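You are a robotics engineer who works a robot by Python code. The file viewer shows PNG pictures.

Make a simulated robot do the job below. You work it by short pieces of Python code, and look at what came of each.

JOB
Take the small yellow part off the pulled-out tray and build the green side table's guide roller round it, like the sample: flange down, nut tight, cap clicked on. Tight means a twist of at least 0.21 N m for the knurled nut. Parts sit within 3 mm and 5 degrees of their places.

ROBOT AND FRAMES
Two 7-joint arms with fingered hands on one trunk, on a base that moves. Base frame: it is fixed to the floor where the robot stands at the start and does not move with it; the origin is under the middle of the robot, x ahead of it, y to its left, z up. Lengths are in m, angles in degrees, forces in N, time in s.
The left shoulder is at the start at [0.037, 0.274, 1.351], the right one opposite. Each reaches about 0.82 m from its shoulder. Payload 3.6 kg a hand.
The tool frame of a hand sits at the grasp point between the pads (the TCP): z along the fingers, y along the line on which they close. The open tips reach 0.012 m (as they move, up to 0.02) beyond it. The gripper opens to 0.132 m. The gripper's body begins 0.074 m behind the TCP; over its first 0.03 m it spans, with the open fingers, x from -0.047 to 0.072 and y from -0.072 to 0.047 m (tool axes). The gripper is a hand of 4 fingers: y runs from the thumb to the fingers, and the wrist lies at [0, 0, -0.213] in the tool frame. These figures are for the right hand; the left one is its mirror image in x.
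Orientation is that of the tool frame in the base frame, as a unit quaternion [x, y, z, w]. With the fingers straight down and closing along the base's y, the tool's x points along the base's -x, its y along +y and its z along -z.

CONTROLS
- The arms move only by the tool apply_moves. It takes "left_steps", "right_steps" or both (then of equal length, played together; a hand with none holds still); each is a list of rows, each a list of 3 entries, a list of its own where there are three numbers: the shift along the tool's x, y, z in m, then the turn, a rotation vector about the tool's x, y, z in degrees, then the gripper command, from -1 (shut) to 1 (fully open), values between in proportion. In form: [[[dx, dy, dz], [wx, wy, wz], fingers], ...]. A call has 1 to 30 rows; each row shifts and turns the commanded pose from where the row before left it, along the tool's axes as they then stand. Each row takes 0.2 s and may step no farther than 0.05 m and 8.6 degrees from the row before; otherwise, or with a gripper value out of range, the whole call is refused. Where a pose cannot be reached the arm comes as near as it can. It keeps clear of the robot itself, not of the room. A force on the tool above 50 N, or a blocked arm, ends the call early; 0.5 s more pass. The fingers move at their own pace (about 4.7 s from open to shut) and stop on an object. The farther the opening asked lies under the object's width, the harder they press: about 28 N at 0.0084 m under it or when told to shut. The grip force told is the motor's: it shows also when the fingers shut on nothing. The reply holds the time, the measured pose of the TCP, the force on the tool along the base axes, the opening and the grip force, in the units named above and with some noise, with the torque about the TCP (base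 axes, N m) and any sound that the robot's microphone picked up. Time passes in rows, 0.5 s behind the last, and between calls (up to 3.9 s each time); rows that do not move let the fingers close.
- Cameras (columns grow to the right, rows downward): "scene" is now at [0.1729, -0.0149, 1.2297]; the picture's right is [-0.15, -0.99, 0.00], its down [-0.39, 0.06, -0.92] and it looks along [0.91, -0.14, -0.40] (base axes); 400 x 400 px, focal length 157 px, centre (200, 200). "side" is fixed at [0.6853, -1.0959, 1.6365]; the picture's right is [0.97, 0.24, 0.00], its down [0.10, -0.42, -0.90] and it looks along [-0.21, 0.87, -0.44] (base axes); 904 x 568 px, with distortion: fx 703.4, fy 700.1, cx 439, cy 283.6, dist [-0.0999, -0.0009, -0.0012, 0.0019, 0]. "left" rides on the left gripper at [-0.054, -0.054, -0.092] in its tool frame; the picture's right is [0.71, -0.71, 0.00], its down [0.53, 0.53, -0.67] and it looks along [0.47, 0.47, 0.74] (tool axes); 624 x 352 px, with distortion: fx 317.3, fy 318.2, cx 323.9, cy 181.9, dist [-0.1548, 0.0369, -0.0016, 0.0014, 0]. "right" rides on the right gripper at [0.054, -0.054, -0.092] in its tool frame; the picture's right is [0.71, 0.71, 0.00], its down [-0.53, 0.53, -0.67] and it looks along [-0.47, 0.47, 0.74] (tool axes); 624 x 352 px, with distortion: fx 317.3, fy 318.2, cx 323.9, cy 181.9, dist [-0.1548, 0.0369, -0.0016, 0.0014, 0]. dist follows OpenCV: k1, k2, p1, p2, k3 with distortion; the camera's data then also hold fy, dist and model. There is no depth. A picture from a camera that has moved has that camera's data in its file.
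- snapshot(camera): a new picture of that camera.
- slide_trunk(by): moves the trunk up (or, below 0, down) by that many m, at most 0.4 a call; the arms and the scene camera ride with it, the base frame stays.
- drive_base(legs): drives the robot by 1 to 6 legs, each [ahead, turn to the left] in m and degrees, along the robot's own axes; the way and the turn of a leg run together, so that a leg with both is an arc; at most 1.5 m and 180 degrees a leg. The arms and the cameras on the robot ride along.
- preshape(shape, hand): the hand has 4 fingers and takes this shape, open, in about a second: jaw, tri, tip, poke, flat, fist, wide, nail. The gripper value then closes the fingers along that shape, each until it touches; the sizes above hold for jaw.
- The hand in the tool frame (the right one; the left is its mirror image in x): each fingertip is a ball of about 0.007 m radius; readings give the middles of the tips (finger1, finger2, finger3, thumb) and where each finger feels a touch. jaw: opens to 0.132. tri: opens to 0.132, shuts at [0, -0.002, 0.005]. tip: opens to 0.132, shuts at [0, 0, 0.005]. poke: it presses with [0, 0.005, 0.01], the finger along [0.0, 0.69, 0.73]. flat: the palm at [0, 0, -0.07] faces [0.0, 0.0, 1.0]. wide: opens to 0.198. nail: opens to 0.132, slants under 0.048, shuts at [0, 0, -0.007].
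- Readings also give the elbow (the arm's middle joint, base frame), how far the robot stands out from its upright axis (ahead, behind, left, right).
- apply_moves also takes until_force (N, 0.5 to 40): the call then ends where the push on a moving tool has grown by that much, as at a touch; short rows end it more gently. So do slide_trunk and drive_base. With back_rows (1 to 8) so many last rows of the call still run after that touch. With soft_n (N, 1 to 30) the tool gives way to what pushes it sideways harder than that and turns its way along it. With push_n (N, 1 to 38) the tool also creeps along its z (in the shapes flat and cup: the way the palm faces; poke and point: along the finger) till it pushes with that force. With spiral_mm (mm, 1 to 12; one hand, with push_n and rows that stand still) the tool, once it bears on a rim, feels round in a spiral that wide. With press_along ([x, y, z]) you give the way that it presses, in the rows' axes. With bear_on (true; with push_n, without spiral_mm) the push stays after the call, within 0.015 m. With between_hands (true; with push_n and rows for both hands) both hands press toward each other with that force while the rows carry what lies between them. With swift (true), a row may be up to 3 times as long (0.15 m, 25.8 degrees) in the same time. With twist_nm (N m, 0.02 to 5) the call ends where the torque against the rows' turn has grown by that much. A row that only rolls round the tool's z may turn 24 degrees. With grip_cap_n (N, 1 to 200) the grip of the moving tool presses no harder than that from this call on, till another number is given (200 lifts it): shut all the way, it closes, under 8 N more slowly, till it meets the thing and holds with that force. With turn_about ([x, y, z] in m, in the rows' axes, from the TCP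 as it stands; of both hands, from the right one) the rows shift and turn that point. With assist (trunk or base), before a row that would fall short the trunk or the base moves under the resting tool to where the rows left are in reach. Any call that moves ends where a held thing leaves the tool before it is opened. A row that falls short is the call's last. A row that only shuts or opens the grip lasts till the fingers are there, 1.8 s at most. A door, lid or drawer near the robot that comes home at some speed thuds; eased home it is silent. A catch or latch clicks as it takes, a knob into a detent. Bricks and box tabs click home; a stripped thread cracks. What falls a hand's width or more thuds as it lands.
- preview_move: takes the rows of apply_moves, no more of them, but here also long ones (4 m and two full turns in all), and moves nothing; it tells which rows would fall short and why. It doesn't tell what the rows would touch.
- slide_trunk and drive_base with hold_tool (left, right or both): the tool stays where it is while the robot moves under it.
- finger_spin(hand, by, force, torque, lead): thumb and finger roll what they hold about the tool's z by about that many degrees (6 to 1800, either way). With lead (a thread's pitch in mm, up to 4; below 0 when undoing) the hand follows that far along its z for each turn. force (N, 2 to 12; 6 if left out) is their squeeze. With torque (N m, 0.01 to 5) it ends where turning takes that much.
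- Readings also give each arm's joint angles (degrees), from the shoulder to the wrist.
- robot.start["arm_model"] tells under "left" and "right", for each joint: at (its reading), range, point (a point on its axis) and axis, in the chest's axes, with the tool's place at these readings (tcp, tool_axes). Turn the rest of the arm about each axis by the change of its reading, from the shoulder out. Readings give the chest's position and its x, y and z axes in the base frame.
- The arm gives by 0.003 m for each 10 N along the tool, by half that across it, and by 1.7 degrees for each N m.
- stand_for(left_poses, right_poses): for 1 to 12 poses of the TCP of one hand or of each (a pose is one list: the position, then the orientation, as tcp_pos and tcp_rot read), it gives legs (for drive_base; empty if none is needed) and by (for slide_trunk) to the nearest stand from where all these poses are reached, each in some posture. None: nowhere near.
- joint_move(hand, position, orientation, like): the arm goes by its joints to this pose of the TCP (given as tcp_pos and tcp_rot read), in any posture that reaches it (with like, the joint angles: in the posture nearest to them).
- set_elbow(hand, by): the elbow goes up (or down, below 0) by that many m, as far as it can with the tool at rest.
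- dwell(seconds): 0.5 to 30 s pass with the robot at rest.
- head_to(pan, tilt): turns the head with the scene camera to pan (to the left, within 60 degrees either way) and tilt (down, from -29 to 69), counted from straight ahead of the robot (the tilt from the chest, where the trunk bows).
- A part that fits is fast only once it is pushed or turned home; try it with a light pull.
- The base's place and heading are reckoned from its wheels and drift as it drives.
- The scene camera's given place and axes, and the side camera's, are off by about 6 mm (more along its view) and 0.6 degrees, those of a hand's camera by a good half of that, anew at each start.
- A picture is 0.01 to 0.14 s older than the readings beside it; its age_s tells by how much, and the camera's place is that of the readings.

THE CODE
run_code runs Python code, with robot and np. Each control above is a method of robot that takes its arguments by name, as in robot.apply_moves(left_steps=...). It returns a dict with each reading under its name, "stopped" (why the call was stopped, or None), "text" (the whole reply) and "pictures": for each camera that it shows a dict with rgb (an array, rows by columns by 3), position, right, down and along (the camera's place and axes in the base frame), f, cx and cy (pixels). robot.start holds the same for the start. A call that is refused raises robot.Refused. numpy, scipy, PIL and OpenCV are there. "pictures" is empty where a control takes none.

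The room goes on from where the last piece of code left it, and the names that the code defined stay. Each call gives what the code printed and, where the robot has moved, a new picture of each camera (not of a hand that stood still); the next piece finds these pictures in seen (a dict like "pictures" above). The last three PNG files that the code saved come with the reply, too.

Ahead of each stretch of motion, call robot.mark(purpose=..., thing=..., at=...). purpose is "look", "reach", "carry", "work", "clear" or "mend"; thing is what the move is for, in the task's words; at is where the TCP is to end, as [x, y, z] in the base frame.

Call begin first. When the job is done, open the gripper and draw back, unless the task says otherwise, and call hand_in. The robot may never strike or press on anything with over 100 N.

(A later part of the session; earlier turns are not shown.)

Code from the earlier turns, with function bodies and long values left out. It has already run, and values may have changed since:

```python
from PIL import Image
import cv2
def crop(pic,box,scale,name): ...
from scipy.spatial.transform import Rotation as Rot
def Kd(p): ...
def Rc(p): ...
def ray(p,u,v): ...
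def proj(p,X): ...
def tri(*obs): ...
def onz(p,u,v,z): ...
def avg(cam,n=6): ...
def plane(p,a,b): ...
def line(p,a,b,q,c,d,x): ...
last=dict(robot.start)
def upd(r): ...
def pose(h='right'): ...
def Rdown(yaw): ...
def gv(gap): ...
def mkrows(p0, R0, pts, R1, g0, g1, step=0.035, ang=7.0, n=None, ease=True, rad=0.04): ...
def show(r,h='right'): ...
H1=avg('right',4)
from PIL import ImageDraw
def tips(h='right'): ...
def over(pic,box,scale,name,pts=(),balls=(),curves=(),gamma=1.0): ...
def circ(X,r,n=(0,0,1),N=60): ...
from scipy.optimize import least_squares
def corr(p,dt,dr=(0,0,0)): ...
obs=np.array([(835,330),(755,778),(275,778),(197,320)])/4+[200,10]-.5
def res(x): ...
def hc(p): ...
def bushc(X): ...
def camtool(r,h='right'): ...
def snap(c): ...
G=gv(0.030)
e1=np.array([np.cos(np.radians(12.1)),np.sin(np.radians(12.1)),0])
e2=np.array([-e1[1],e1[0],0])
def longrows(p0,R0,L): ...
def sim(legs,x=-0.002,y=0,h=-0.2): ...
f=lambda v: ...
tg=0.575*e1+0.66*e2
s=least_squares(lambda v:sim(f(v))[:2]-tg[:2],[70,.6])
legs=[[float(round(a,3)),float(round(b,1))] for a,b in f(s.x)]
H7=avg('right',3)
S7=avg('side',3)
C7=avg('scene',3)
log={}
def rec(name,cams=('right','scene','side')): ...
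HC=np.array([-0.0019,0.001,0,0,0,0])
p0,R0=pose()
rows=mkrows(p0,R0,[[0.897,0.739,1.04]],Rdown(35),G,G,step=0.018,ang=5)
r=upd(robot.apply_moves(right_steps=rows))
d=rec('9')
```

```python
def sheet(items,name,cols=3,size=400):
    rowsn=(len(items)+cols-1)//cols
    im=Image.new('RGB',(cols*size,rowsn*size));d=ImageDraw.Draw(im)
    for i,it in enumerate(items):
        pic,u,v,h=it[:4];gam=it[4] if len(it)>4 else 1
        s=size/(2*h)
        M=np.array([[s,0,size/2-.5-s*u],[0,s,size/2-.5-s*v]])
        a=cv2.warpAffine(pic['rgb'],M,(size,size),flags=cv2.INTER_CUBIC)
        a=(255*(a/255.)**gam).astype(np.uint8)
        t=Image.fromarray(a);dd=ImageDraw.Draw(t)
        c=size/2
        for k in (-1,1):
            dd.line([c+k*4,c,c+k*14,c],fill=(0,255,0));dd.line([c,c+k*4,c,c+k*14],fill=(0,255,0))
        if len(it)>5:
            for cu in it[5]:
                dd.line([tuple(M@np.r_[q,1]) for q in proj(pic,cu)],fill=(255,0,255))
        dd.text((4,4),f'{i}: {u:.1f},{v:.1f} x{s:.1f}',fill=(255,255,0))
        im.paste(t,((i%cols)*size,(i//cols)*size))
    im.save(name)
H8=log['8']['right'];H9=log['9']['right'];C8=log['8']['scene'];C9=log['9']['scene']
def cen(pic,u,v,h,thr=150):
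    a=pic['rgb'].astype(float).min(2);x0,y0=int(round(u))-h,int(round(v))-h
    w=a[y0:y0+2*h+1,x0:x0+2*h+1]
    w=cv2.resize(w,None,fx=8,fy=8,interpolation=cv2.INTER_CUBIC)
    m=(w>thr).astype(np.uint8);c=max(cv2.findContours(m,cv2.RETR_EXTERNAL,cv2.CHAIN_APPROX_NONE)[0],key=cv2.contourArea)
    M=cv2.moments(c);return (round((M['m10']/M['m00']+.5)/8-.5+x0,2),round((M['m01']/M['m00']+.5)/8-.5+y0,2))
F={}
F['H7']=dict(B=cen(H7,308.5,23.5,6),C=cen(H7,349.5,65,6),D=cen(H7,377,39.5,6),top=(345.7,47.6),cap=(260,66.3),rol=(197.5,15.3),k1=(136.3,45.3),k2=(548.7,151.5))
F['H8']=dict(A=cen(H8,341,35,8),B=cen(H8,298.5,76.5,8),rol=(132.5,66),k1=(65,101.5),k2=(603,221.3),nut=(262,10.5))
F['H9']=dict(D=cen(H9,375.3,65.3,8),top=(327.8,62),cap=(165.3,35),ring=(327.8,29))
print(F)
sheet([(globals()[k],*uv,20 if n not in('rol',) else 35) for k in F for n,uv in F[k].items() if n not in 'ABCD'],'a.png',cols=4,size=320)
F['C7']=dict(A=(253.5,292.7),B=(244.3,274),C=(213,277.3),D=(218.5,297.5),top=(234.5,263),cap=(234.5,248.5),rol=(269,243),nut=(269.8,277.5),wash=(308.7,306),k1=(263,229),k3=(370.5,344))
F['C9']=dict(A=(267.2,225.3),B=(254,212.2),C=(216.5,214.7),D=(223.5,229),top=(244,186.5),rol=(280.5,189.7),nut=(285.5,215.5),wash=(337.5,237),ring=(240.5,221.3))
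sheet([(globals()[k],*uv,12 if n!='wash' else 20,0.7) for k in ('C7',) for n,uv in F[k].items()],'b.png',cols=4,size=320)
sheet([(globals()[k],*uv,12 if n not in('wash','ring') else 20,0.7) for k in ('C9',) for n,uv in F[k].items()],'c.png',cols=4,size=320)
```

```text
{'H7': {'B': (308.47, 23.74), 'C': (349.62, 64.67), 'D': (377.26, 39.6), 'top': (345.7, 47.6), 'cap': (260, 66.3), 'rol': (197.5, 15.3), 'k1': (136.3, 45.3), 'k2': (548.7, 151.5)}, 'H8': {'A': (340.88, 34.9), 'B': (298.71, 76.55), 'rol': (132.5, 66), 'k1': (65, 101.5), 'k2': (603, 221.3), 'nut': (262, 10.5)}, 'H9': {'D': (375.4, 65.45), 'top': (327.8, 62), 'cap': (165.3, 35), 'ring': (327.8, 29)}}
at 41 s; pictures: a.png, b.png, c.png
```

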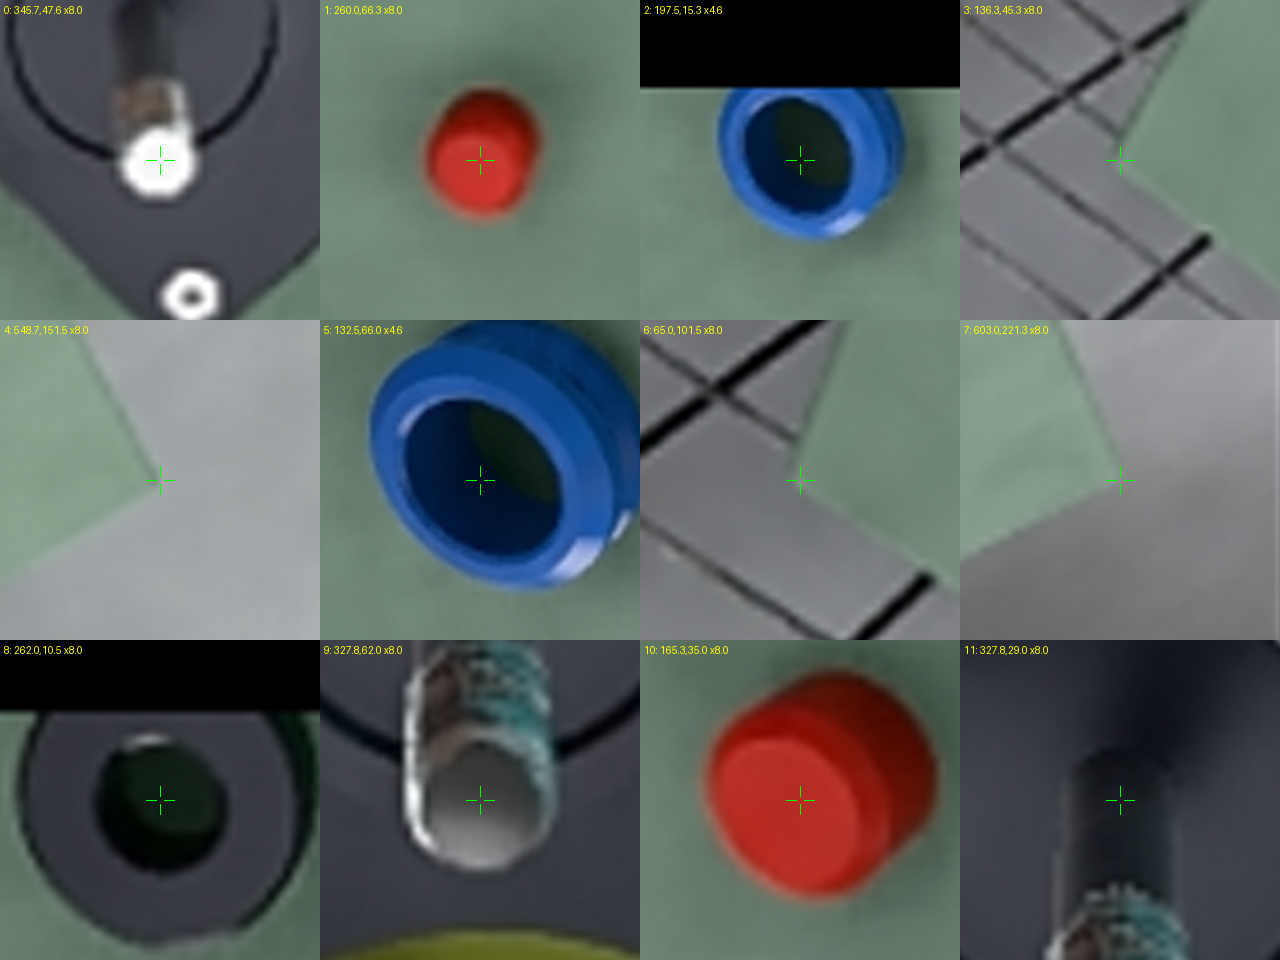

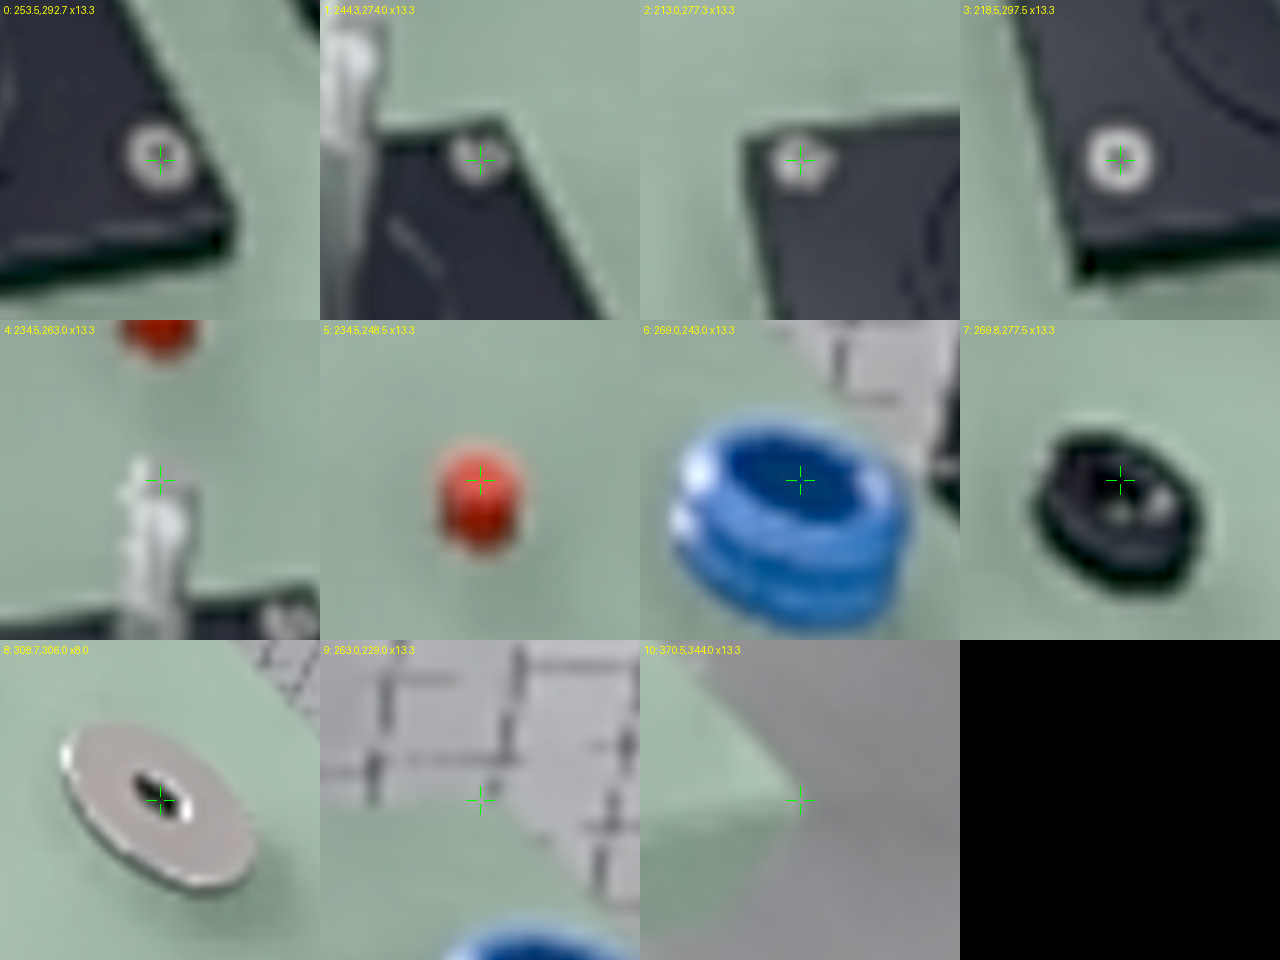

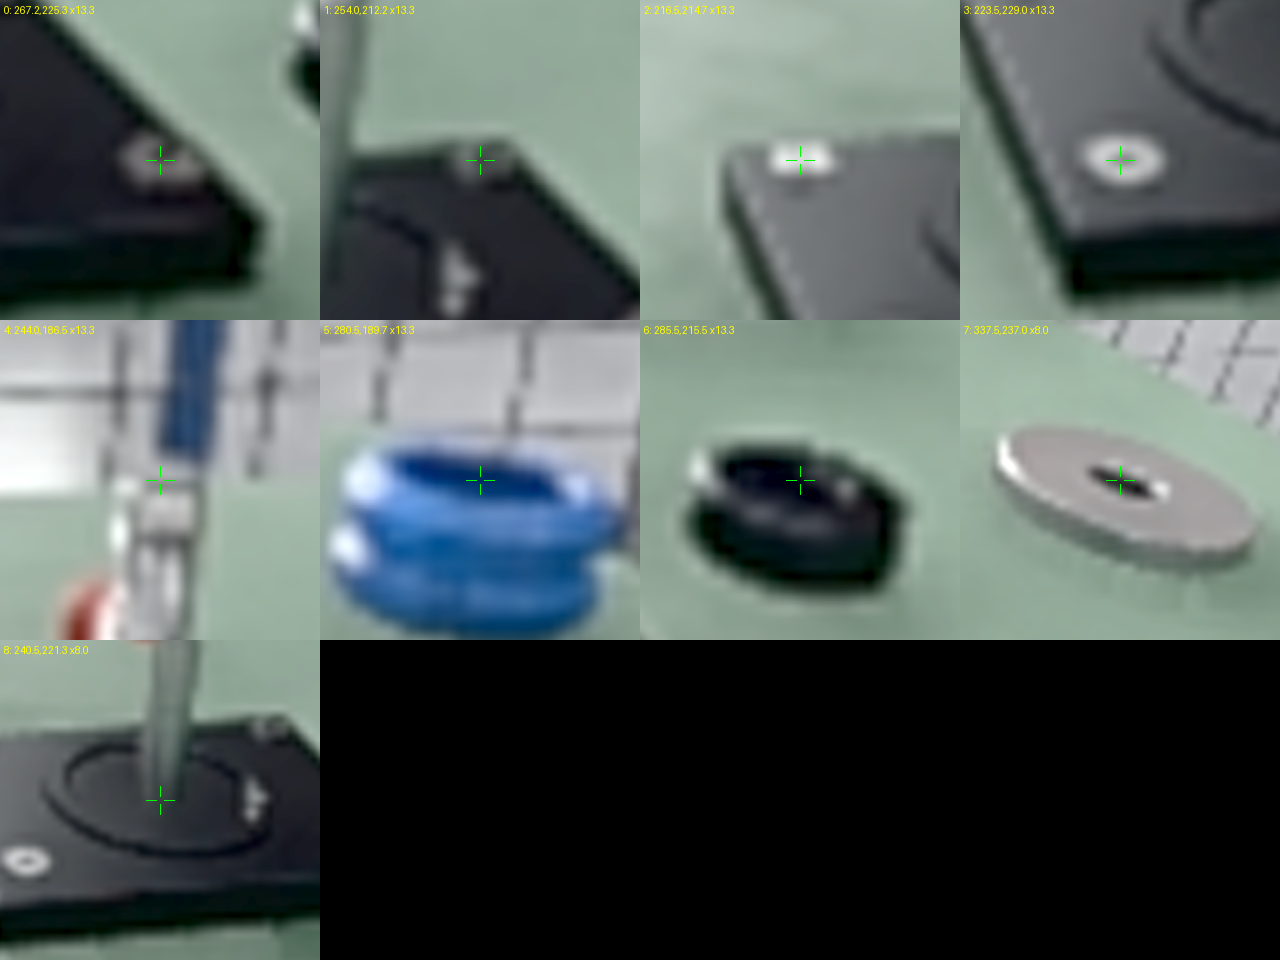

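```python
F['H7'].update(top=(345.5,47.9),cap=(259.3,67.4),rol=(197.2,14.6),k1=(135.5,45.5),k2=(548.5,151.5))
F['H8'].update(rol=(133.2,65.3),k1=(63.6,101.2),k2=(603.6,221),nut=(262.3,11.2))
F['H9'].update(top=(328,62.5),cap=(163.2,36.3));F['H9'].pop('ring')
F['C7'].update(A=(253.5,292.5),rol=(268.8,242.7),nut=(269.8,278.2),wash=(308.7,305.6),cap=(234.5,248.3),k1=(263.6,228))
F['C9'].update(rol=(280.5,189.4),nut=(285.2,215.8),wash=(338,237.3),D=(223.7,229),top=(244,186.7));F['C9'].pop('ring')
F['H9']['@bt']=(329.4,182.9)
F['C9'].update({'@bt':(252,120),'@bb':(248.5,147.5)})
F['C8']={'@bt':(299,104.2),'@bb':(292.6,135.3)}
# nominal mount
al=np.array([-0.4727,0.4727,0.7437]);ri=np.array([.70711,.70711,0]);RM=np.array([ri,np.cross(al,ri),al]).T;PM=np.array([0.054,-0.054,-0.0925])
U,_,V=np.linalg.svd(RM);RM=U@V
def handpose(d):
    r=d['r'];p1=np.array(r['right_tcp_pos']);R1=Rot.from_quat(r['right_tcp_rot'])
    R2=Rot.from_matrix(Rc(d['right'])@RM.T);p2=d['right']['position']-R2.apply(PM)
    return p1,R1,p2,R2
for k,d in log.items():
    p1,R1,p2,R2=handpose(d);print(k,p1,p2,np.degrees((R1.inv()*R2).as_rotvec()))
def camat(pic,p,R,hcx):
    q=dict(pic);q['position']=p+R.apply(PM);q['right'],q['down'],q['along']=(R.as_matrix()@RM).T
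    return corr(q,hcx[:3],hcx[3:])
tipT=np.array([[.0393,0,.005],[0,.0393,.005],[-.0393,0,.005],[0,-.0393,.005]])
init=dict(A=[.88,.69,.866],B=[.94,.70,.866],C=[.915,.79,.866],D=[.85,.775,.866],top=[.897,.739,.939],cap=[1.03,.713,.87],rol=[1.04,.6,.88],k1=[1.18,.57,.852],k2=[.65,1.16,.852],k3=[.79,.49,.852],nut=[.92,.64,.865],wash=[.855,.58,.856])
init['@bt']=[0,0,-.012];init['@bb']=[0,0,.027]
extra=[]
def BA():
    global HC,SC,PT,HP
    views=sorted({k[1:] for k in F});names=sorted({n for k in F for n in F[k]})
    base={}
    for v in views:
        p1,R1,p2,R2=handpose(log[v]);base[v]=((p1+p2)/2,R1*Rot.from_rotvec((R1.inv()*R2).as_rotvec()/2))
    def un(x):
        hcx=x[:6]*[1e-3,1e-3,1e-3,1,1,1];scx=x[6:12]*[1e-3,1e-3,1e-3,1,1,1];i=12;hp={};nz=[];sp={}
        for v in views:
            hp[v]=(base[v][0]+x[i:i+3]*1e-3,base[v][1]*Rot.from_rotvec(np.radians(x[i+3:i+6])));sp[v]=x[i+6:i+9]*1e-3;nz+=[x[i:i+3]/0.6,x[i+3:i+6]/0.1,x[i+6:i+9]/0.3];i+=9
        pt={n:np.array(init[n])+x[i+3*j:i+3*j+3]*1e-3 for j,n in enumerate(names)}
        return hcx,scx,hp,pt,nz,sp
    def res(x,verbose=False):
        hcx,scx,hp,pt,nz,sp=un(x);out=list(nz)+[x[:3]/2.5,x[3:6]/0.25,x[6:9]/5,x[9:12]/0.5]
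        for k in F:
            v=k[1:];p,R=hp[v]
            cam=camat(log[v]['right'],p,R,hcx) if k[0]=='H' else corr(log[v]['scene'],scx[:3]+sp[v],scx[3:])
            X=[p+R.apply(pt[n]) if n[0]=='@' else pt[n] for n in F[k]]
            e=proj(cam,X)-np.array(list(F[k].values()))
            sg=np.array([1.0 if n[0]=='k' else .5 if n[0]=='@' else .35 for n in F[k]])
            out.append((e/sg[:,None]).ravel())
            if verbose: print(k,{n:tuple(np.round(q,1).tolist()) for n,q in zip(F[k],e)})
        e=proj(camat(H1,np.zeros(3),Rot.identity(),hcx),tipT)-obs;out.append(e.ravel()/2.5)
        if verbose: print('tips',e.round(1).tolist())
        c=(pt['A']+pt['B']+pt['C']+pt['D'])/4
        out+=[(c-pt['top'])[:2]/1e-4,(pt['A']+pt['C']-pt['B']-pt['D'])/1e-4,np.array([pt[n][2]-c[2] for n in 'ABCD'])/1e-4,np.array([pt['k1'][2]-pt['k2'][2],pt['k1'][2]-pt['k3'][2]])/2e-4]
        out+=[(pt['@bt'][:2]*.58+pt['@bb'][:2]*.42)/4e-4,(pt['@bt']-pt['@bb'])[:2]/5e-4]
        out+=[np.atleast_1d(f(pt,hp)) for f in extra]
        return np.concatenate(out)
    s=least_squares(res,np.zeros(12+9*len(views)+3*len(names)))
    res(s.x,True);HC,SC,HP,PT,_,_=un(s.x)
    sd=np.sqrt(np.diag(np.linalg.pinv(s.jac.T@s.jac)))
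    print('cost',s.cost,'HC',HC,'SC',SC)
    for j,n in enumerate(names): print(n,PT[n],sd[12+9*len(views)+3*j:][:3].round(1))
    for v in views: print(v,HP[v][0],HP[v][0]-base[v][0])
BA()
p,R=HP['9'];print('post top in tool',R.inv().apply(PT['top']-p))
```

```text
7 [0.8842 0.6758 1.2476] [0.8846 0.6765 1.2489] [-0.09   -0.0039  0.0862]
8 [0.8842 0.6759 1.0589] [0.8853 0.6759 1.0597] [-0.0956 -0.0724  0.0763]
9 [0.8968 0.739  1.0393] [0.8994 0.7389 1.0394] [0.0714 0.0001 0.1016]
H7 {'B': (-0.2, 0.0), 'C': (-0.1, 0.1), 'D': (-0.0, 0.1), 'top': (0.0, -0.1), 'cap': (0.1, 0.2), 'rol': (0.1, -0.4), 'k1': (0.2, 0.1), 'k2': (0.1, 0.1)}
H8 {'A': (0.1, -0.1), 'B': (0.1, -0.2), 'rol': (-0.1, 0.4), 'k1': (-0.2, 0.2), 'k2': (-0.0, -0.1), 'nut': (0.0, -0.1)}
H9 {'D': (0.0, -0.0), 'top': (-0.1, 0.1), 'cap': (0.0, -0.1), '@bt': (-0.1, -0.1)}
C7 {'A': (-0.0, -0.3), 'B': (-0.1, -0.4), 'C': (0.2, 0.3), 'D': (0.0, -0.1), 'top': (0.4, 0.2), 'cap': (0.1, 0.0), 'rol': (-0.0, 0.4), 'nut': (-0.2, -0.2), 'wash': (-0.1, -0.0), 'k1': (0.3, 0.7), 'k3': (-0.0, -0.0)}
C9 {'A': (-0.1, -0.0), 'B': (-0.1, -0.1), 'C': (-0.1, 0.2), 'D': (-0.0, 0.0), 'top': (0.2, 0.0), 'rol': (0.1, 0.2), 'nut': (-0.0, -0.0), 'wash': (0.1, 0.0), '@bt': (-0.2, -0.1), '@bb': (0.0, -0.0)}
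C8 {'@bt': (0.1, -0.2), '@bb': (-0.1, -0.0)}
tips [[0.8, -0.0], [-0.1, -0.1], [-0.7, -0.4], [0.6, 2.1]]
cost 11.496181129027262 HC [-0.0016  0.0021 -0.0031 -0.0361 -0.101  -0.1233] SC [ 0.0007  0.0031  0.0069  0.048  -0.0238 -0.1035]
@bb [0.     0.0001 0.0312] [0.5 0.5 1.2]
@bt [ 0.      0.0002 -0.0112] [0.4 0.4 0.9]
A [0.8797 0.6896 0.8651] [0.7 0.8 1.5]
B [0.9342 0.7015 0.8651] [0.8 0.8 1.5]
C [0.9157 0.7874 0.8651] [0.9 0.9 1.5]
D [0.8612 0.7755 0.8651] [0.8 0.8 1.5]
cap [1.036  0.7137 0.8657] [1.6 1.1 2.5]
k1 [1.1851 0.569  0.8508] [4.5 1.8 4.3]
k2 [0.6544 1.1596 0.8508] [3.1 6.6 4.3]
k3 [0.7965 0.4871 0.8508] [3.1 4.5 4.3]
nut [0.9263 0.635  0.8625] [0.9 0.8 1.7]
rol [1.0524 0.5982 0.8803] [1.4 1.1 1.7]
top [0.8977 0.7385 0.9373] [0.7 0.8 1.4]
wash [0.8608 0.5677 0.8565] [2.2 2.  2.2]
7 [0.8844 0.6761 1.2483] [ 0.     -0.0001 -0.    ]
8 [0.8845 0.6761 1.0594] [-0.0003  0.0002  0.0001]
9 [0.8983 0.7389 1.0393] [ 0.0002 -0.0001 -0.    ]
post top in tool [ 0.0007 -0.0001  0.102 ]
at 41 s; pictures: none, as the robot has not moved
```

```python
def cur():
    p1,R1,p2,R2=handpose(dict(r=last,right=snap('right')))
    return (p1+p2)/2,R1*Rot.from_rotvec((R1.inv()*R2).as_rotvec()/2)
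def sc(p): return corr(p,SC[:3],SC[3:])
POST=PT['top'].copy()
p0,R0=cur()
rows=mkrows(p0,R0,[[POST[0],POST[1],0.975]],Rdown(35),G,G,step=0.016)
r=upd(robot.apply_moves(right_steps=rows)); show(r)
d=rec('10');print(handpose(d)[::2])
crop(d['right'],(200,0,460,220),4,'a.png'); crop(d['scene'],(205,130,285,240),9,'b.png')
```

```text
stopped None t 42.8
  right_tcp_pos [0.898, 0.739, 0.9746]
  right_tcp_rot [-0.303, 0.953, 0.0, 0.0]
  right_wrist_force [-0.1, -0.7, -3.4]
  right_moment [0.01, 0.03, 0.0]
  right_finger_gap 0.0337
  right_grasp_force 8.3
  right_shape jaw
  right_fingertips [[0.0208, 0.0002, 0.0043], [-0.0003, 0.0213, 0.0039], [-0.0214, 0.0001, 0.0043], [0.0007, -0.0207, 0.0042]]
  right_touch [[0.0172, 0.0001, 0.004], [-0.0009, 0.0176, 0.003], [-0.017, 0.0, 0.0035], [0.0003, -0.0164, 0.0043]]
  right_joint angles [91.7, 49.1, -75.4, 102.5, -81.6, 87.8, 139.0]
  right_elbow [0.8402, 0.4539, 1.1953]
  right joints allow a turn about the tool's z of [30.0, -310.0]
  robot x, y, heading [0.4359, 0.7808, 12.0]
  chest position [0.4401, 0.7849, 1.1288]
(array([0.898 , 0.739 , 0.9746]), array([0.8994, 0.7384, 0.975 ]))
at 43 s; pictures: scene, right, side, a.png, b.png
```

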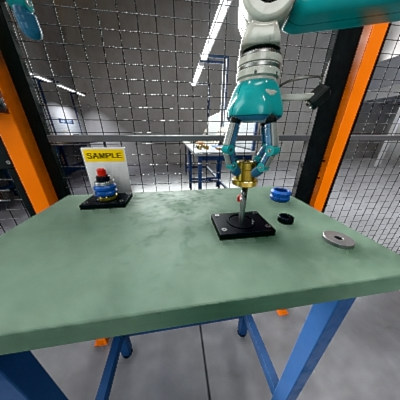

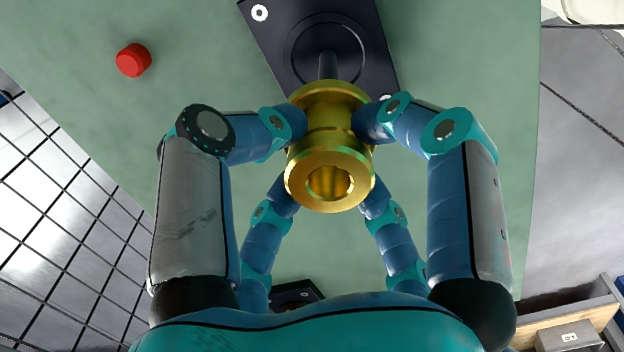

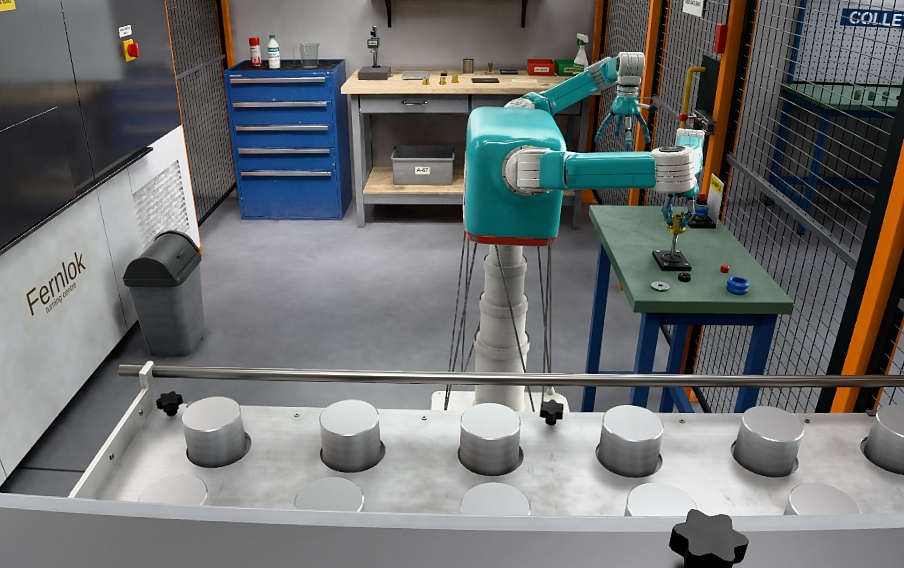

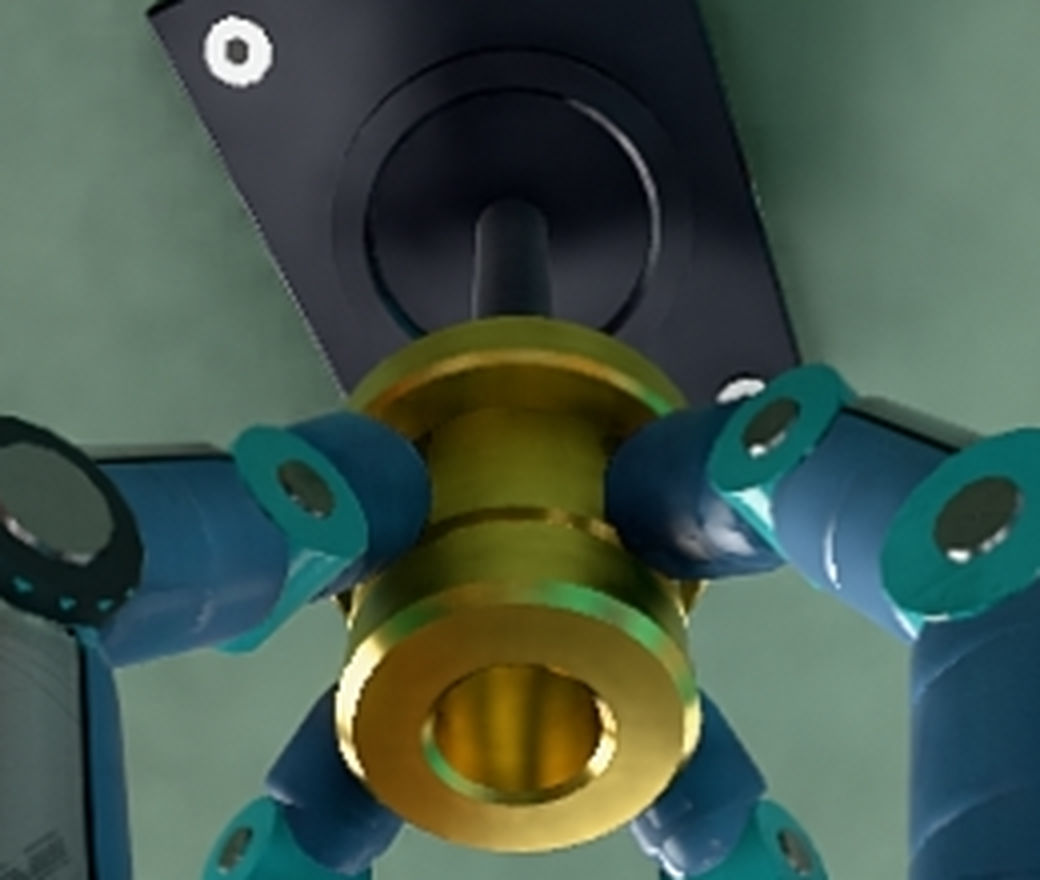

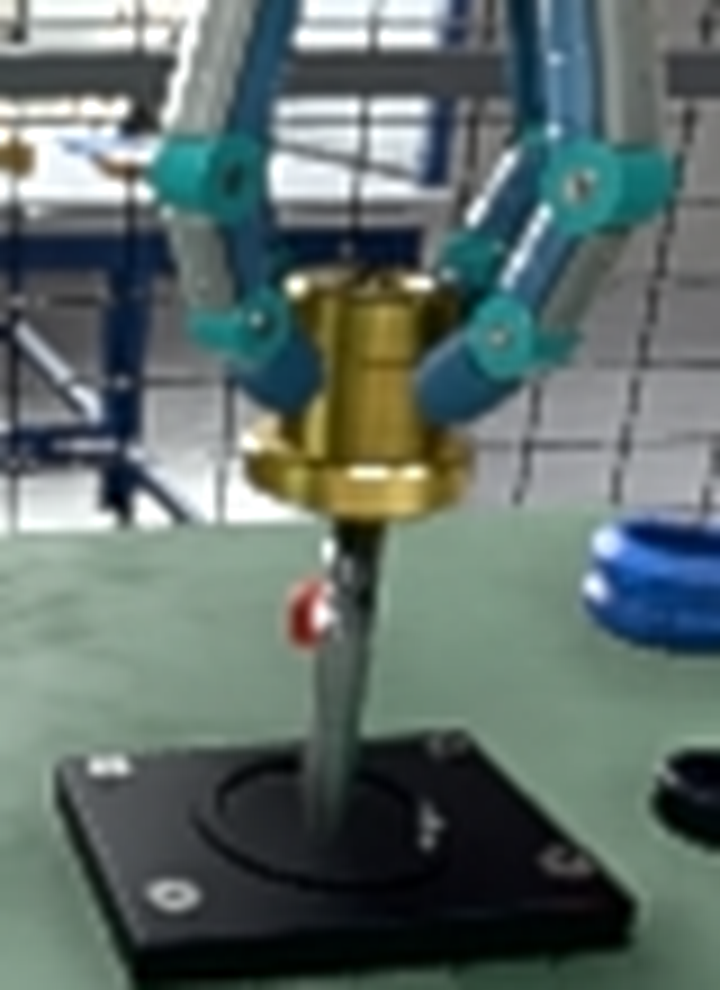

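```python
H10=d['right']
F['H10']={'A':cen(H10,259,12.3,11),'@bt':(329.4,182.9)}
BA()
p,R=HP['10'];off=R.inv().apply(PT['top']-p);print('post top in tool',off)
POST=PT['top'].copy()
rows=mkrows(p,R,[[POST[0],POST[1],0.970],[POST[0],POST[1],0.884]],Rdown(35),G,G,step=0.0045,ease=False,rad=0.002)
r=upd(robot.apply_moves(right_steps=rows,until_force=4)); show(r)
d=rec('11');print(handpose(d)[::2])
crop(d['right'],(200,0,460,260),4,'a.png'); crop(d['scene'],(200,160,290,245),10,'b.png')
```

```text
H7 {'B': (-0.6, 0.0), 'C': (1.9, -1.6), 'D': (-0.6, 0.3), 'top': (-1.5, 0.7), 'cap': (0.9, 0.1), 'rol': (-0.0, 0.4), 'k1': (-0.6, 1.1), 'k2': (-2.0, 0.7)}
H8 {'A': (-2.7, 2.3), 'B': (1.0, -0.4), 'rol': (-0.1, 0.1), 'k1': (0.6, -0.7), 'k2': (1.6, -0.3), 'nut': (-0.1, -0.3)}
H9 {'D': (1.0, -0.5), 'top': (-2.7, 1.1), 'cap': (-0.6, -0.0), '@bt': (-0.2, 0.3)}
C7 {'A': (-0.4, -1.9), 'B': (0.4, -0.3), 'C': (0.9, 1.7), 'D': (0.3, -0.3), 'top': (0.1, 2.1), 'cap': (0.1, 0.8), 'rol': (0.3, 1.1), 'nut': (-0.5, 0.4), 'wash': (-0.4, -0.2), 'k1': (1.0, 0.2), 'k3': (-0.0, -0.0)}
C9 {'A': (-1.0, -2.3), 'B': (0.2, -1.3), 'C': (-0.3, 0.2), 'D': (-0.9, -0.7), 'top': (-0.9, 0.6), 'rol': (0.4, -0.1), 'nut': (-0.3, -0.6), 'wash': (0.3, 0.2), '@bt': (0.3, 1.4), '@bb': (0.6, 0.3)}
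C8 {'@bt': (1.4, 0.7), '@bb': (0.9, -0.0)}
H10 {'A': (3.9, -2.1), '@bt': (-0.2, 0.3)}
tips [[4.7, -6.7], [4.2, 1.1], [-4.3, 1.8], [-11.7, -0.9]]
cost 1890.7302639255756 HC [ 0.0029 -0.0025  0.0064 -1.9303 -1.8898  0.4927] SC [ 0.0045 -0.0198  0.0325 -0.788  -0.2489  1.0921]
@bb [-0.0003  0.0012  0.0284] [0.5 0.5 1.1]
@bt [ 0.0005  0.0012 -0.0093] [0.4 0.4 0.8]
A [0.9002 0.6974 0.882 ] [0.6 0.6 1.4]
B [0.9479 0.7075 0.882 ] [0.7 0.7 1.4]
C [0.9282 0.7896 0.8821] [0.8 0.8 1.4]
D [0.8804 0.7795 0.882 ] [0.7 0.8 1.4]
cap [1.0474 0.7196 0.877 ] [1.7 1.  2.5]
k1 [1.1982 0.5746 0.8581] [4.6 1.8 4.2]
k2 [0.6935 1.1609 0.8581] [2.8 6.5 4.2]
k3 [0.8183 0.4968 0.8581] [2.8 4.2 4.2]
nut [0.9399 0.6455 0.8766] [0.9 0.7 1.6]
rol [1.0625 0.6069 0.8894] [1.4 1.  1.6]
top [0.9137 0.7434 0.9476] [0.7 0.7 1.3]
wash [0.8808 0.5778 0.8666] [2.  1.9 2.2]
10 [0.8748 0.7338 0.9683] [-0.0239 -0.0049 -0.0065]
7 [0.8861 0.6761 1.2479] [ 0.0016  0.     -0.0004]
8 [0.8943 0.6799 1.0614] [0.0095 0.004  0.0021]
9 [0.9103 0.7399 1.0441] [0.0121 0.0009 0.0047]
post top in tool [-0.0378 -0.0144  0.0199]
stopped stopped in row 28 (right hand): the force on the tool changed by as much as was asked; the commanded pose now lies on the row's line, as far along as the tool got t 49.1
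  right_tcp_pos [0.9374, 0.749, 0.8963]
  right_tcp_rot [-0.304, 0.953, -0.002, 0.009]
  right_wrist_force [0.5, -1.0, -1.7]
  right_moment [0.0, 0.02, 0.05]
  right_finger_gap 0.032
  right_grasp_force 8.1
  right_shape jaw
  right_fingertips [[0.0208, 0.0002, 0.0043], [-0.0001, 0.022, 0.0031], [-0.0211, 0.001, 0.0051], [0.0002, -0.0213, 0.0051]]
  right_touch [[0.0166, -0.0003, 0.0046], [-0.0006, 0.0173, 0.0042], [-0.0164, -0.0004, 0.0045], [0.0002, -0.0168, 0.0045]]
  right_joint angles [85.4, 43.1, -79.8, 92.5, -89.8, 81.5, 133.3]
  right_elbow [0.8472, 0.4792, 1.1504]
  right joints allow a turn about the tool's z of [40.0, -300.0]
  robot x, y, heading [0.4359, 0.7808, 12.0]
  chest position [0.4398, 0.7849, 1.1288]
(array([0.9374, 0.749 , 0.8963]), array([0.9385, 0.7496, 0.8974]))
at 49 s; pictures: scene, right, side, a.png, b.png
```

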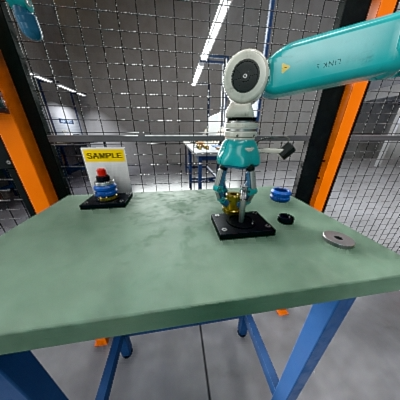

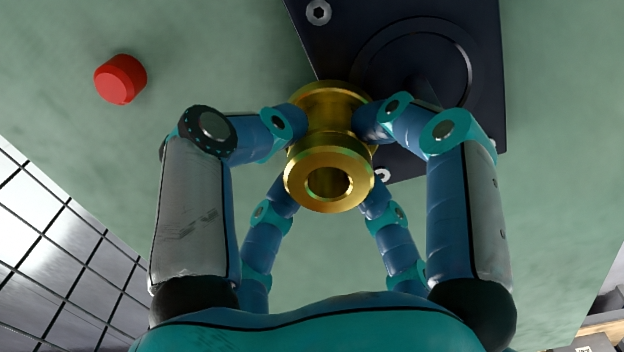

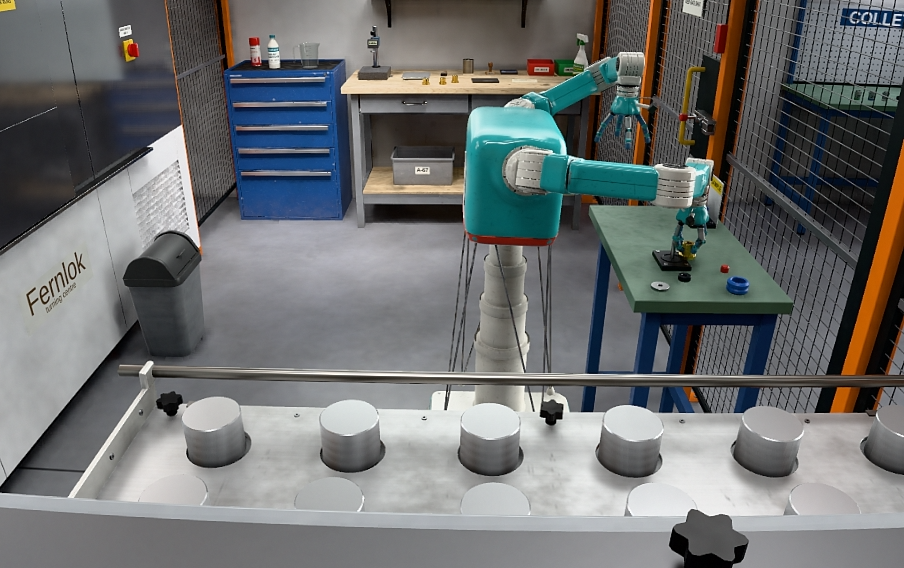

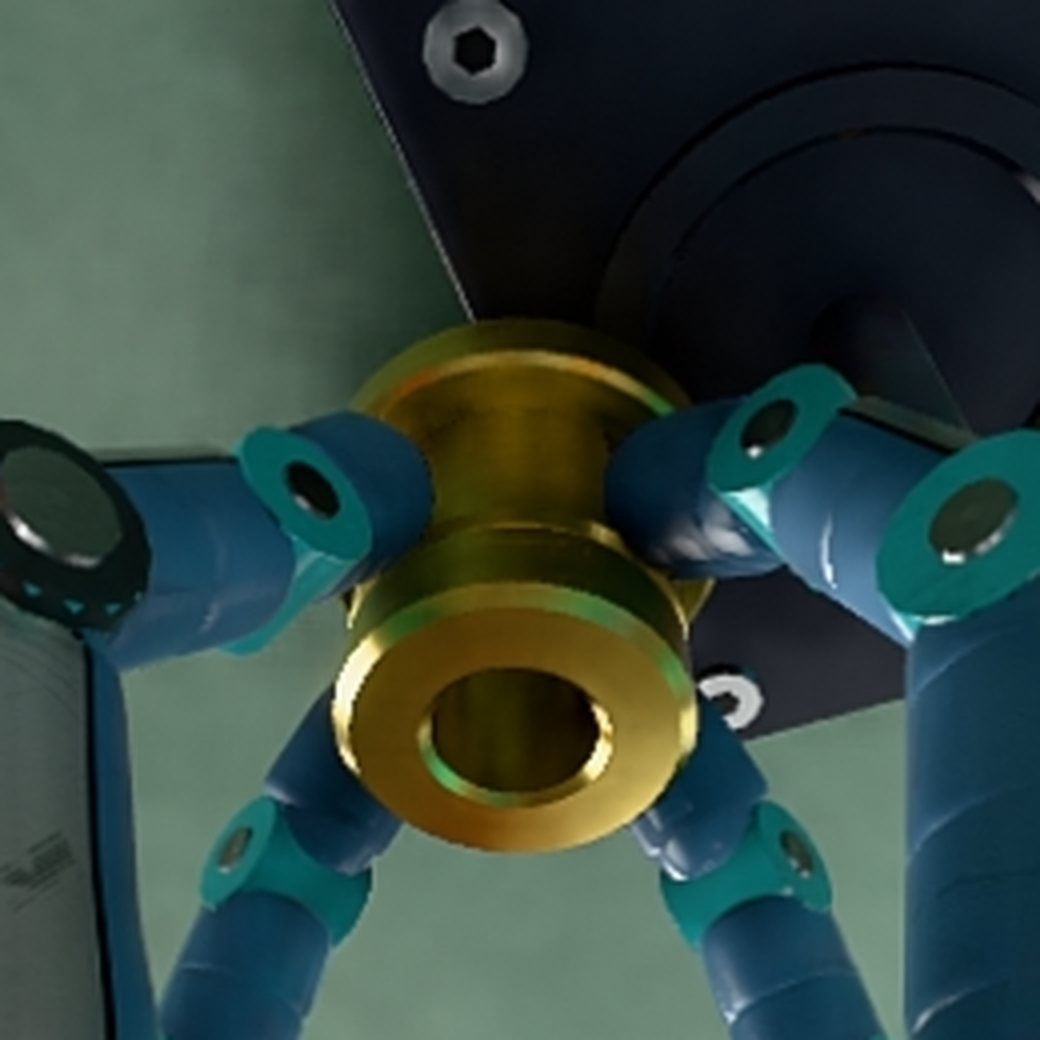

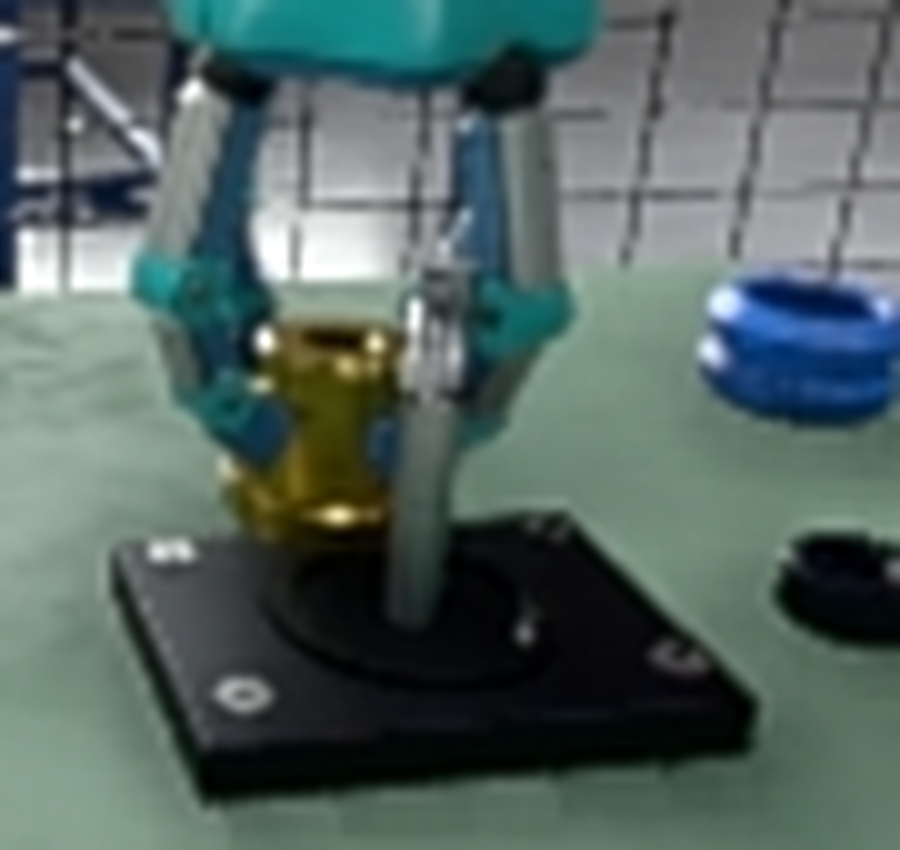

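```python
F['H10']={'B':cen(H10,259,12.3,11),'@bt':(329.4,182.9),'cap':(129.5,62.7)}
H11=d['right']
F['H11']={'B':(200+475.5/4-.5,49/4-.5),'C':(200+727/4-.5,701/4-.5),'cap':(111.5,86.5)}
BA()
sheet([(H10,*F['H10']['cap'],30),(H11,*F['H11']['cap'],40),(H11,*F['H11']['B'],20),(H11,*F['H11']['C'],20),(H11,328.6,183.5,50),(H10,329.4,182.9,50)],'a.png')
```

```text
H7 {'B': (-0.3, 0.3), 'C': (-0.1, 0.1), 'D': (0.1, 0.0), 'top': (0.0, -0.1), 'cap': (0.1, 0.0), 'rol': (0.0, -0.3), 'k1': (0.2, 0.1), 'k2': (0.0, 0.2)}
H8 {'A': (0.2, -0.1), 'B': (0.0, -0.1), 'rol': (-0.1, 0.4), 'k1': (-0.2, 0.2), 'k2': (-0.0, -0.2), 'nut': (0.0, -0.1)}
H9 {'D': (0.0, -0.1), 'top': (-0.3, 0.2), 'cap': (0.3, -0.2), '@bt': (-0.0, -0.1)}
C7 {'A': (-0.1, -0.3), 'B': (-0.2, -0.5), 'C': (0.2, 0.2), 'D': (0.0, -0.1), 'top': (0.4, 0.2), 'cap': (0.0, 0.3), 'rol': (0.0, 0.3), 'nut': (-0.2, -0.2), 'wash': (-0.1, -0.0), 'k1': (0.5, 0.7), 'k3': (0.0, -0.0)}
C9 {'A': (-0.1, 0.0), 'B': (-0.2, -0.1), 'C': (-0.1, 0.2), 'D': (0.0, 0.1), 'top': (0.2, 0.1), 'rol': (0.1, 0.2), 'nut': (-0.0, 0.0), 'wash': (0.0, 0.0), '@bt': (-0.2, -0.1), '@bb': (0.1, 0.0)}
C8 {'@bt': (0.1, -0.3), '@bb': (-0.1, -0.0)}
H10 {'B': (0.4, -0.3), '@bt': (-0.0, -0.1), 'cap': (-0.4, 0.5)}
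H11 {'B': (-0.1, 0.1), 'C': (0.0, 0.1), 'cap': (0.1, -0.2)}
tips [[0.4, 0.3], [-0.2, -0.2], [-0.4, -0.4], [1.0, 2.6]]
cost 19.385360251470253 HC [-0.0016  0.0021 -0.0036 -0.0389 -0.1052 -0.0736] SC [ 0.0003  0.0041  0.0066  0.0808 -0.0122 -0.1379]
@bb [-0.      0.0001  0.0315] [0.5 0.5 1.1]
@bt [-0.      0.0003 -0.0111] [0.4 0.4 0.9]
A [0.8798 0.6898 0.8641] [0.6 0.6 1.2]
B [0.9347 0.7016 0.8641] [0.6 0.6 1.2]
C [0.9158 0.7875 0.8641] [0.6 0.8 1.2]
D [0.8609 0.7757 0.8641] [0.6 0.7 1.2]
cap [1.0368 0.7138 0.8628] [1.2 0.9 1.7]
k1 [1.1852 0.5686 0.8505] [4.4 1.6 4.3]
k2 [0.6542 1.1604 0.8505] [2.9 6.5 4.3]
k3 [0.796  0.4875 0.8505] [3.  4.5 4.3]
nut [0.9265 0.6348 0.8614] [0.8 0.7 1.5]
rol [1.0529 0.5978 0.8794] [1.3 0.9 1.6]
top [0.8978 0.7386 0.9362] [0.5 0.6 1.2]
wash [0.8605 0.5677 0.8556] [2.1 2.  2.1]
10 [0.8983 0.7387 0.9757] [-0.0005 -0.      0.0008]
11 [0.9381 0.7494 0.8967] [ 0.0002  0.0001 -0.0002]
7 [0.8845 0.676  1.2483] [ 0.0001 -0.0001 -0.    ]
8 [0.8846 0.6761 1.0592] [-0.0001  0.0002 -0.0001]
9 [0.8984 0.7389 1.0389] [ 0.0002 -0.0001 -0.0005]
at 49 s; pictures: a.png
```

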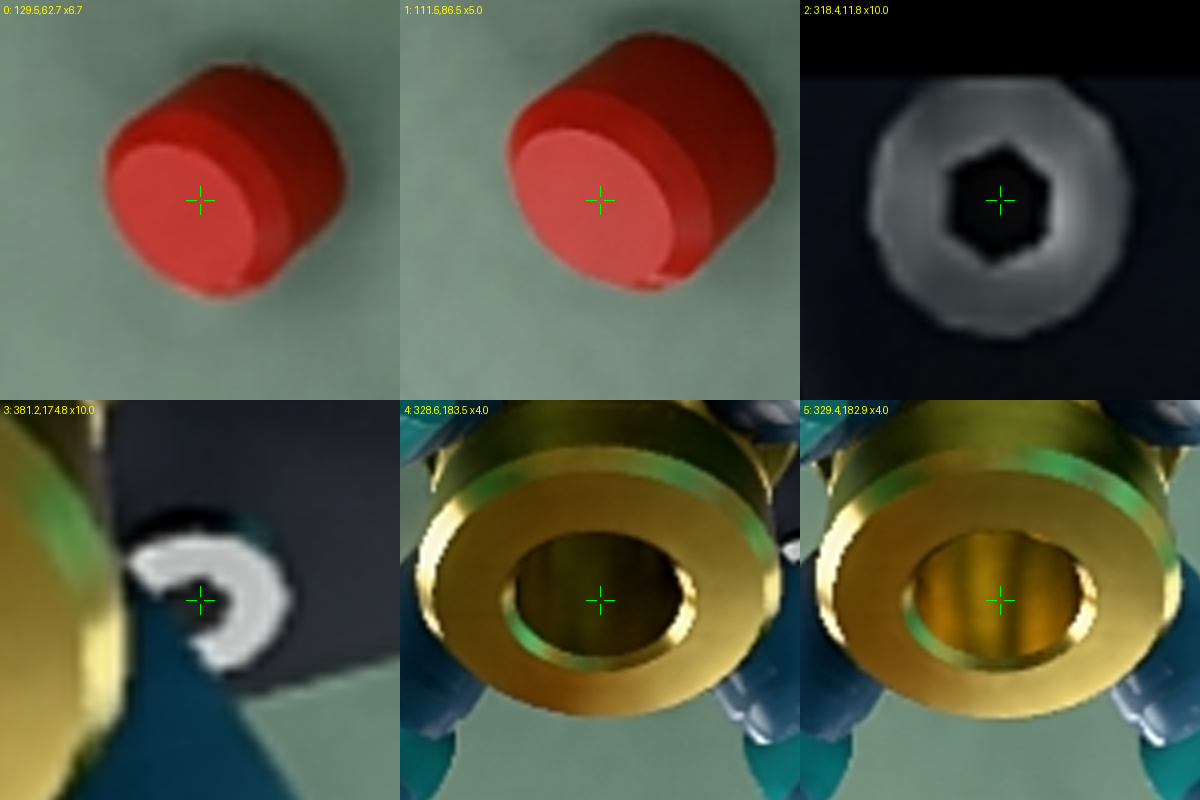

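```python
F['H10']['cap']=(126.8,65.2);F['H11']['cap']=(110.3,87.9);F['H11']['B']=(318.3,12.2)
BA()
POST=PT['top'].copy(); assert np.linalg.norm(POST[:2]-[0.8978,0.7386])<0.0015
p,R=cur()
robot.mark(purpose='mend',thing='small yellow part',at=[POST[0],POST[1],0.975])
rows=mkrows(p,R,[[p[0],p[1],0.988],[POST[0],POST[1],0.988],[POST[0],POST[1],0.974]],Rdown(35),G,G,step=0.012,rad=0.014)
r=upd(robot.apply_moves(right_steps=rows)); show(r)
d=rec('12');print(handpose(d)[::2])
crop(d['right'],(200,0,460,220),4,'a.png'); crop(d['scene'],(205,130,285,240),9,'b.png')
```

```text
H7 {'B': (-0.2, 0.1), 'C': (-0.0, 0.0), 'D': (0.0, 0.0), 'top': (0.0, -0.1), 'cap': (0.0, 0.3), 'rol': (0.0, -0.4), 'k1': (0.2, 0.0), 'k2': (0.0, 0.1)}
H8 {'A': (0.1, -0.0), 'B': (0.1, -0.2), 'rol': (-0.1, 0.4), 'k1': (-0.2, 0.2), 'k2': (-0.0, -0.1), 'nut': (0.0, -0.1)}
H9 {'D': (0.1, -0.1), 'top': (-0.1, 0.2), 'cap': (-0.0, -0.1), '@bt': (-0.0, -0.1)}
C7 {'A': (-0.1, -0.3), 'B': (-0.2, -0.4), 'C': (0.2, 0.3), 'D': (0.0, -0.1), 'top': (0.3, 0.2), 'cap': (0.1, 0.0), 'rol': (0.0, 0.4), 'nut': (-0.2, -0.2), 'wash': (-0.0, -0.0), 'k1': (0.4, 0.7), 'k3': (0.0, -0.0)}
C9 {'A': (-0.1, -0.0), 'B': (-0.1, -0.0), 'C': (-0.1, 0.2), 'D': (0.0, 0.1), 'top': (0.2, 0.1), 'rol': (0.1, 0.2), 'nut': (-0.0, 0.0), 'wash': (0.0, 0.0), '@bt': (-0.2, -0.2), '@bb': (0.1, -0.0)}
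C8 {'@bt': (0.1, -0.2), '@bb': (-0.1, 0.0)}
H10 {'B': (-0.0, 0.1), '@bt': (-0.0, -0.1), 'cap': (0.1, -0.1)}
H11 {'B': (0.1, -0.1), 'C': (-0.1, 0.1), 'cap': (-0.0, 0.1)}
tips [[0.5, 0.3], [-0.2, -0.2], [-0.5, -0.4], [0.9, 2.5]]
cost 13.247543083793833 HC [-0.0016  0.0021 -0.0035 -0.0705 -0.102  -0.0979] SC [ 0.0002  0.004   0.0066  0.126  -0.0129 -0.1387]
@bb [-0.      0.0001  0.0315] [0.5 0.5 1.1]
@bt [-0.      0.0003 -0.0111] [0.4 0.4 0.9]
A [0.88   0.6899 0.8644] [0.6 0.6 1.2]
B [0.9346 0.7017 0.8644] [0.6 0.6 1.2]
C [0.9158 0.7876 0.8644] [0.6 0.8 1.2]
D [0.8611 0.7758 0.8644] [0.6 0.7 1.2]
cap [1.0365 0.7138 0.8652] [1.2 0.9 1.6]
k1 [1.1853 0.5689 0.8509] [4.4 1.6 4.3]
k2 [0.6543 1.1601 0.8509] [2.9 6.5 4.3]
k3 [0.7962 0.4877 0.8509] [3.  4.5 4.3]
nut [0.9266 0.635  0.8618] [0.8 0.7 1.5]
rol [1.0529 0.598  0.8799] [1.3 0.9 1.6]
top [0.8979 0.7387 0.9367] [0.5 0.6 1.2]
wash [0.8608 0.5677 0.8559] [2.1 2.  2.1]
10 [0.8984 0.7388 0.9745] [-0.0003  0.     -0.0003]
11 [0.938  0.7492 0.8973] [ 0.     -0.0001  0.0004]
7 [0.8845 0.676  1.2483] [ 0.0001 -0.0001  0.0001]
8 [0.8846 0.6761 1.0593] [-0.0001  0.0002  0.    ]
9 [0.8984 0.7389 1.0392] [ 0.0003 -0.     -0.0001]
stopped None t 52.6
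  right_tcp_pos [0.8982, 0.7381, 0.9731]
  right_tcp_rot [-0.304, 0.953, -0.001, 0.0]
  right_wrist_force [0.3, 0.0, -2.6]
  right_moment [-0.01, 0.03, -0.01]
  right_finger_gap 0.0328
  right_grasp_force 7.9
  right_shape jaw
  right_fingertips [[0.0208, 0.0002, 0.0043], [0.0002, 0.0212, 0.0053], [-0.0212, -0.0002, 0.0041], [-0.0005, -0.0203, 0.0041]]
  right_touch [[0.0168, 0.0001, 0.0037], [-0.0008, 0.0168, 0.0052], [-0.0171, 0.0007, 0.0033], [-0.0004, -0.0174, 0.0035]]
  right_joint angles [91.1, 49.0, -74.8, 102.7, -82.1, 88.2, 139.2]
  right_elbow [0.842, 0.4558, 1.1937]
  right joints allow a turn about the tool's z of [30.0, -310.0]
  robot x, y, heading [0.4359, 0.7808, 12.0]
  chest position [0.4401, 0.7849, 1.1288]
(array([0.8982, 0.7381, 0.9731]), array([0.8976, 0.739 , 0.9744]))
at 53 s; pictures: scene, right, side, a.png, b.png
```

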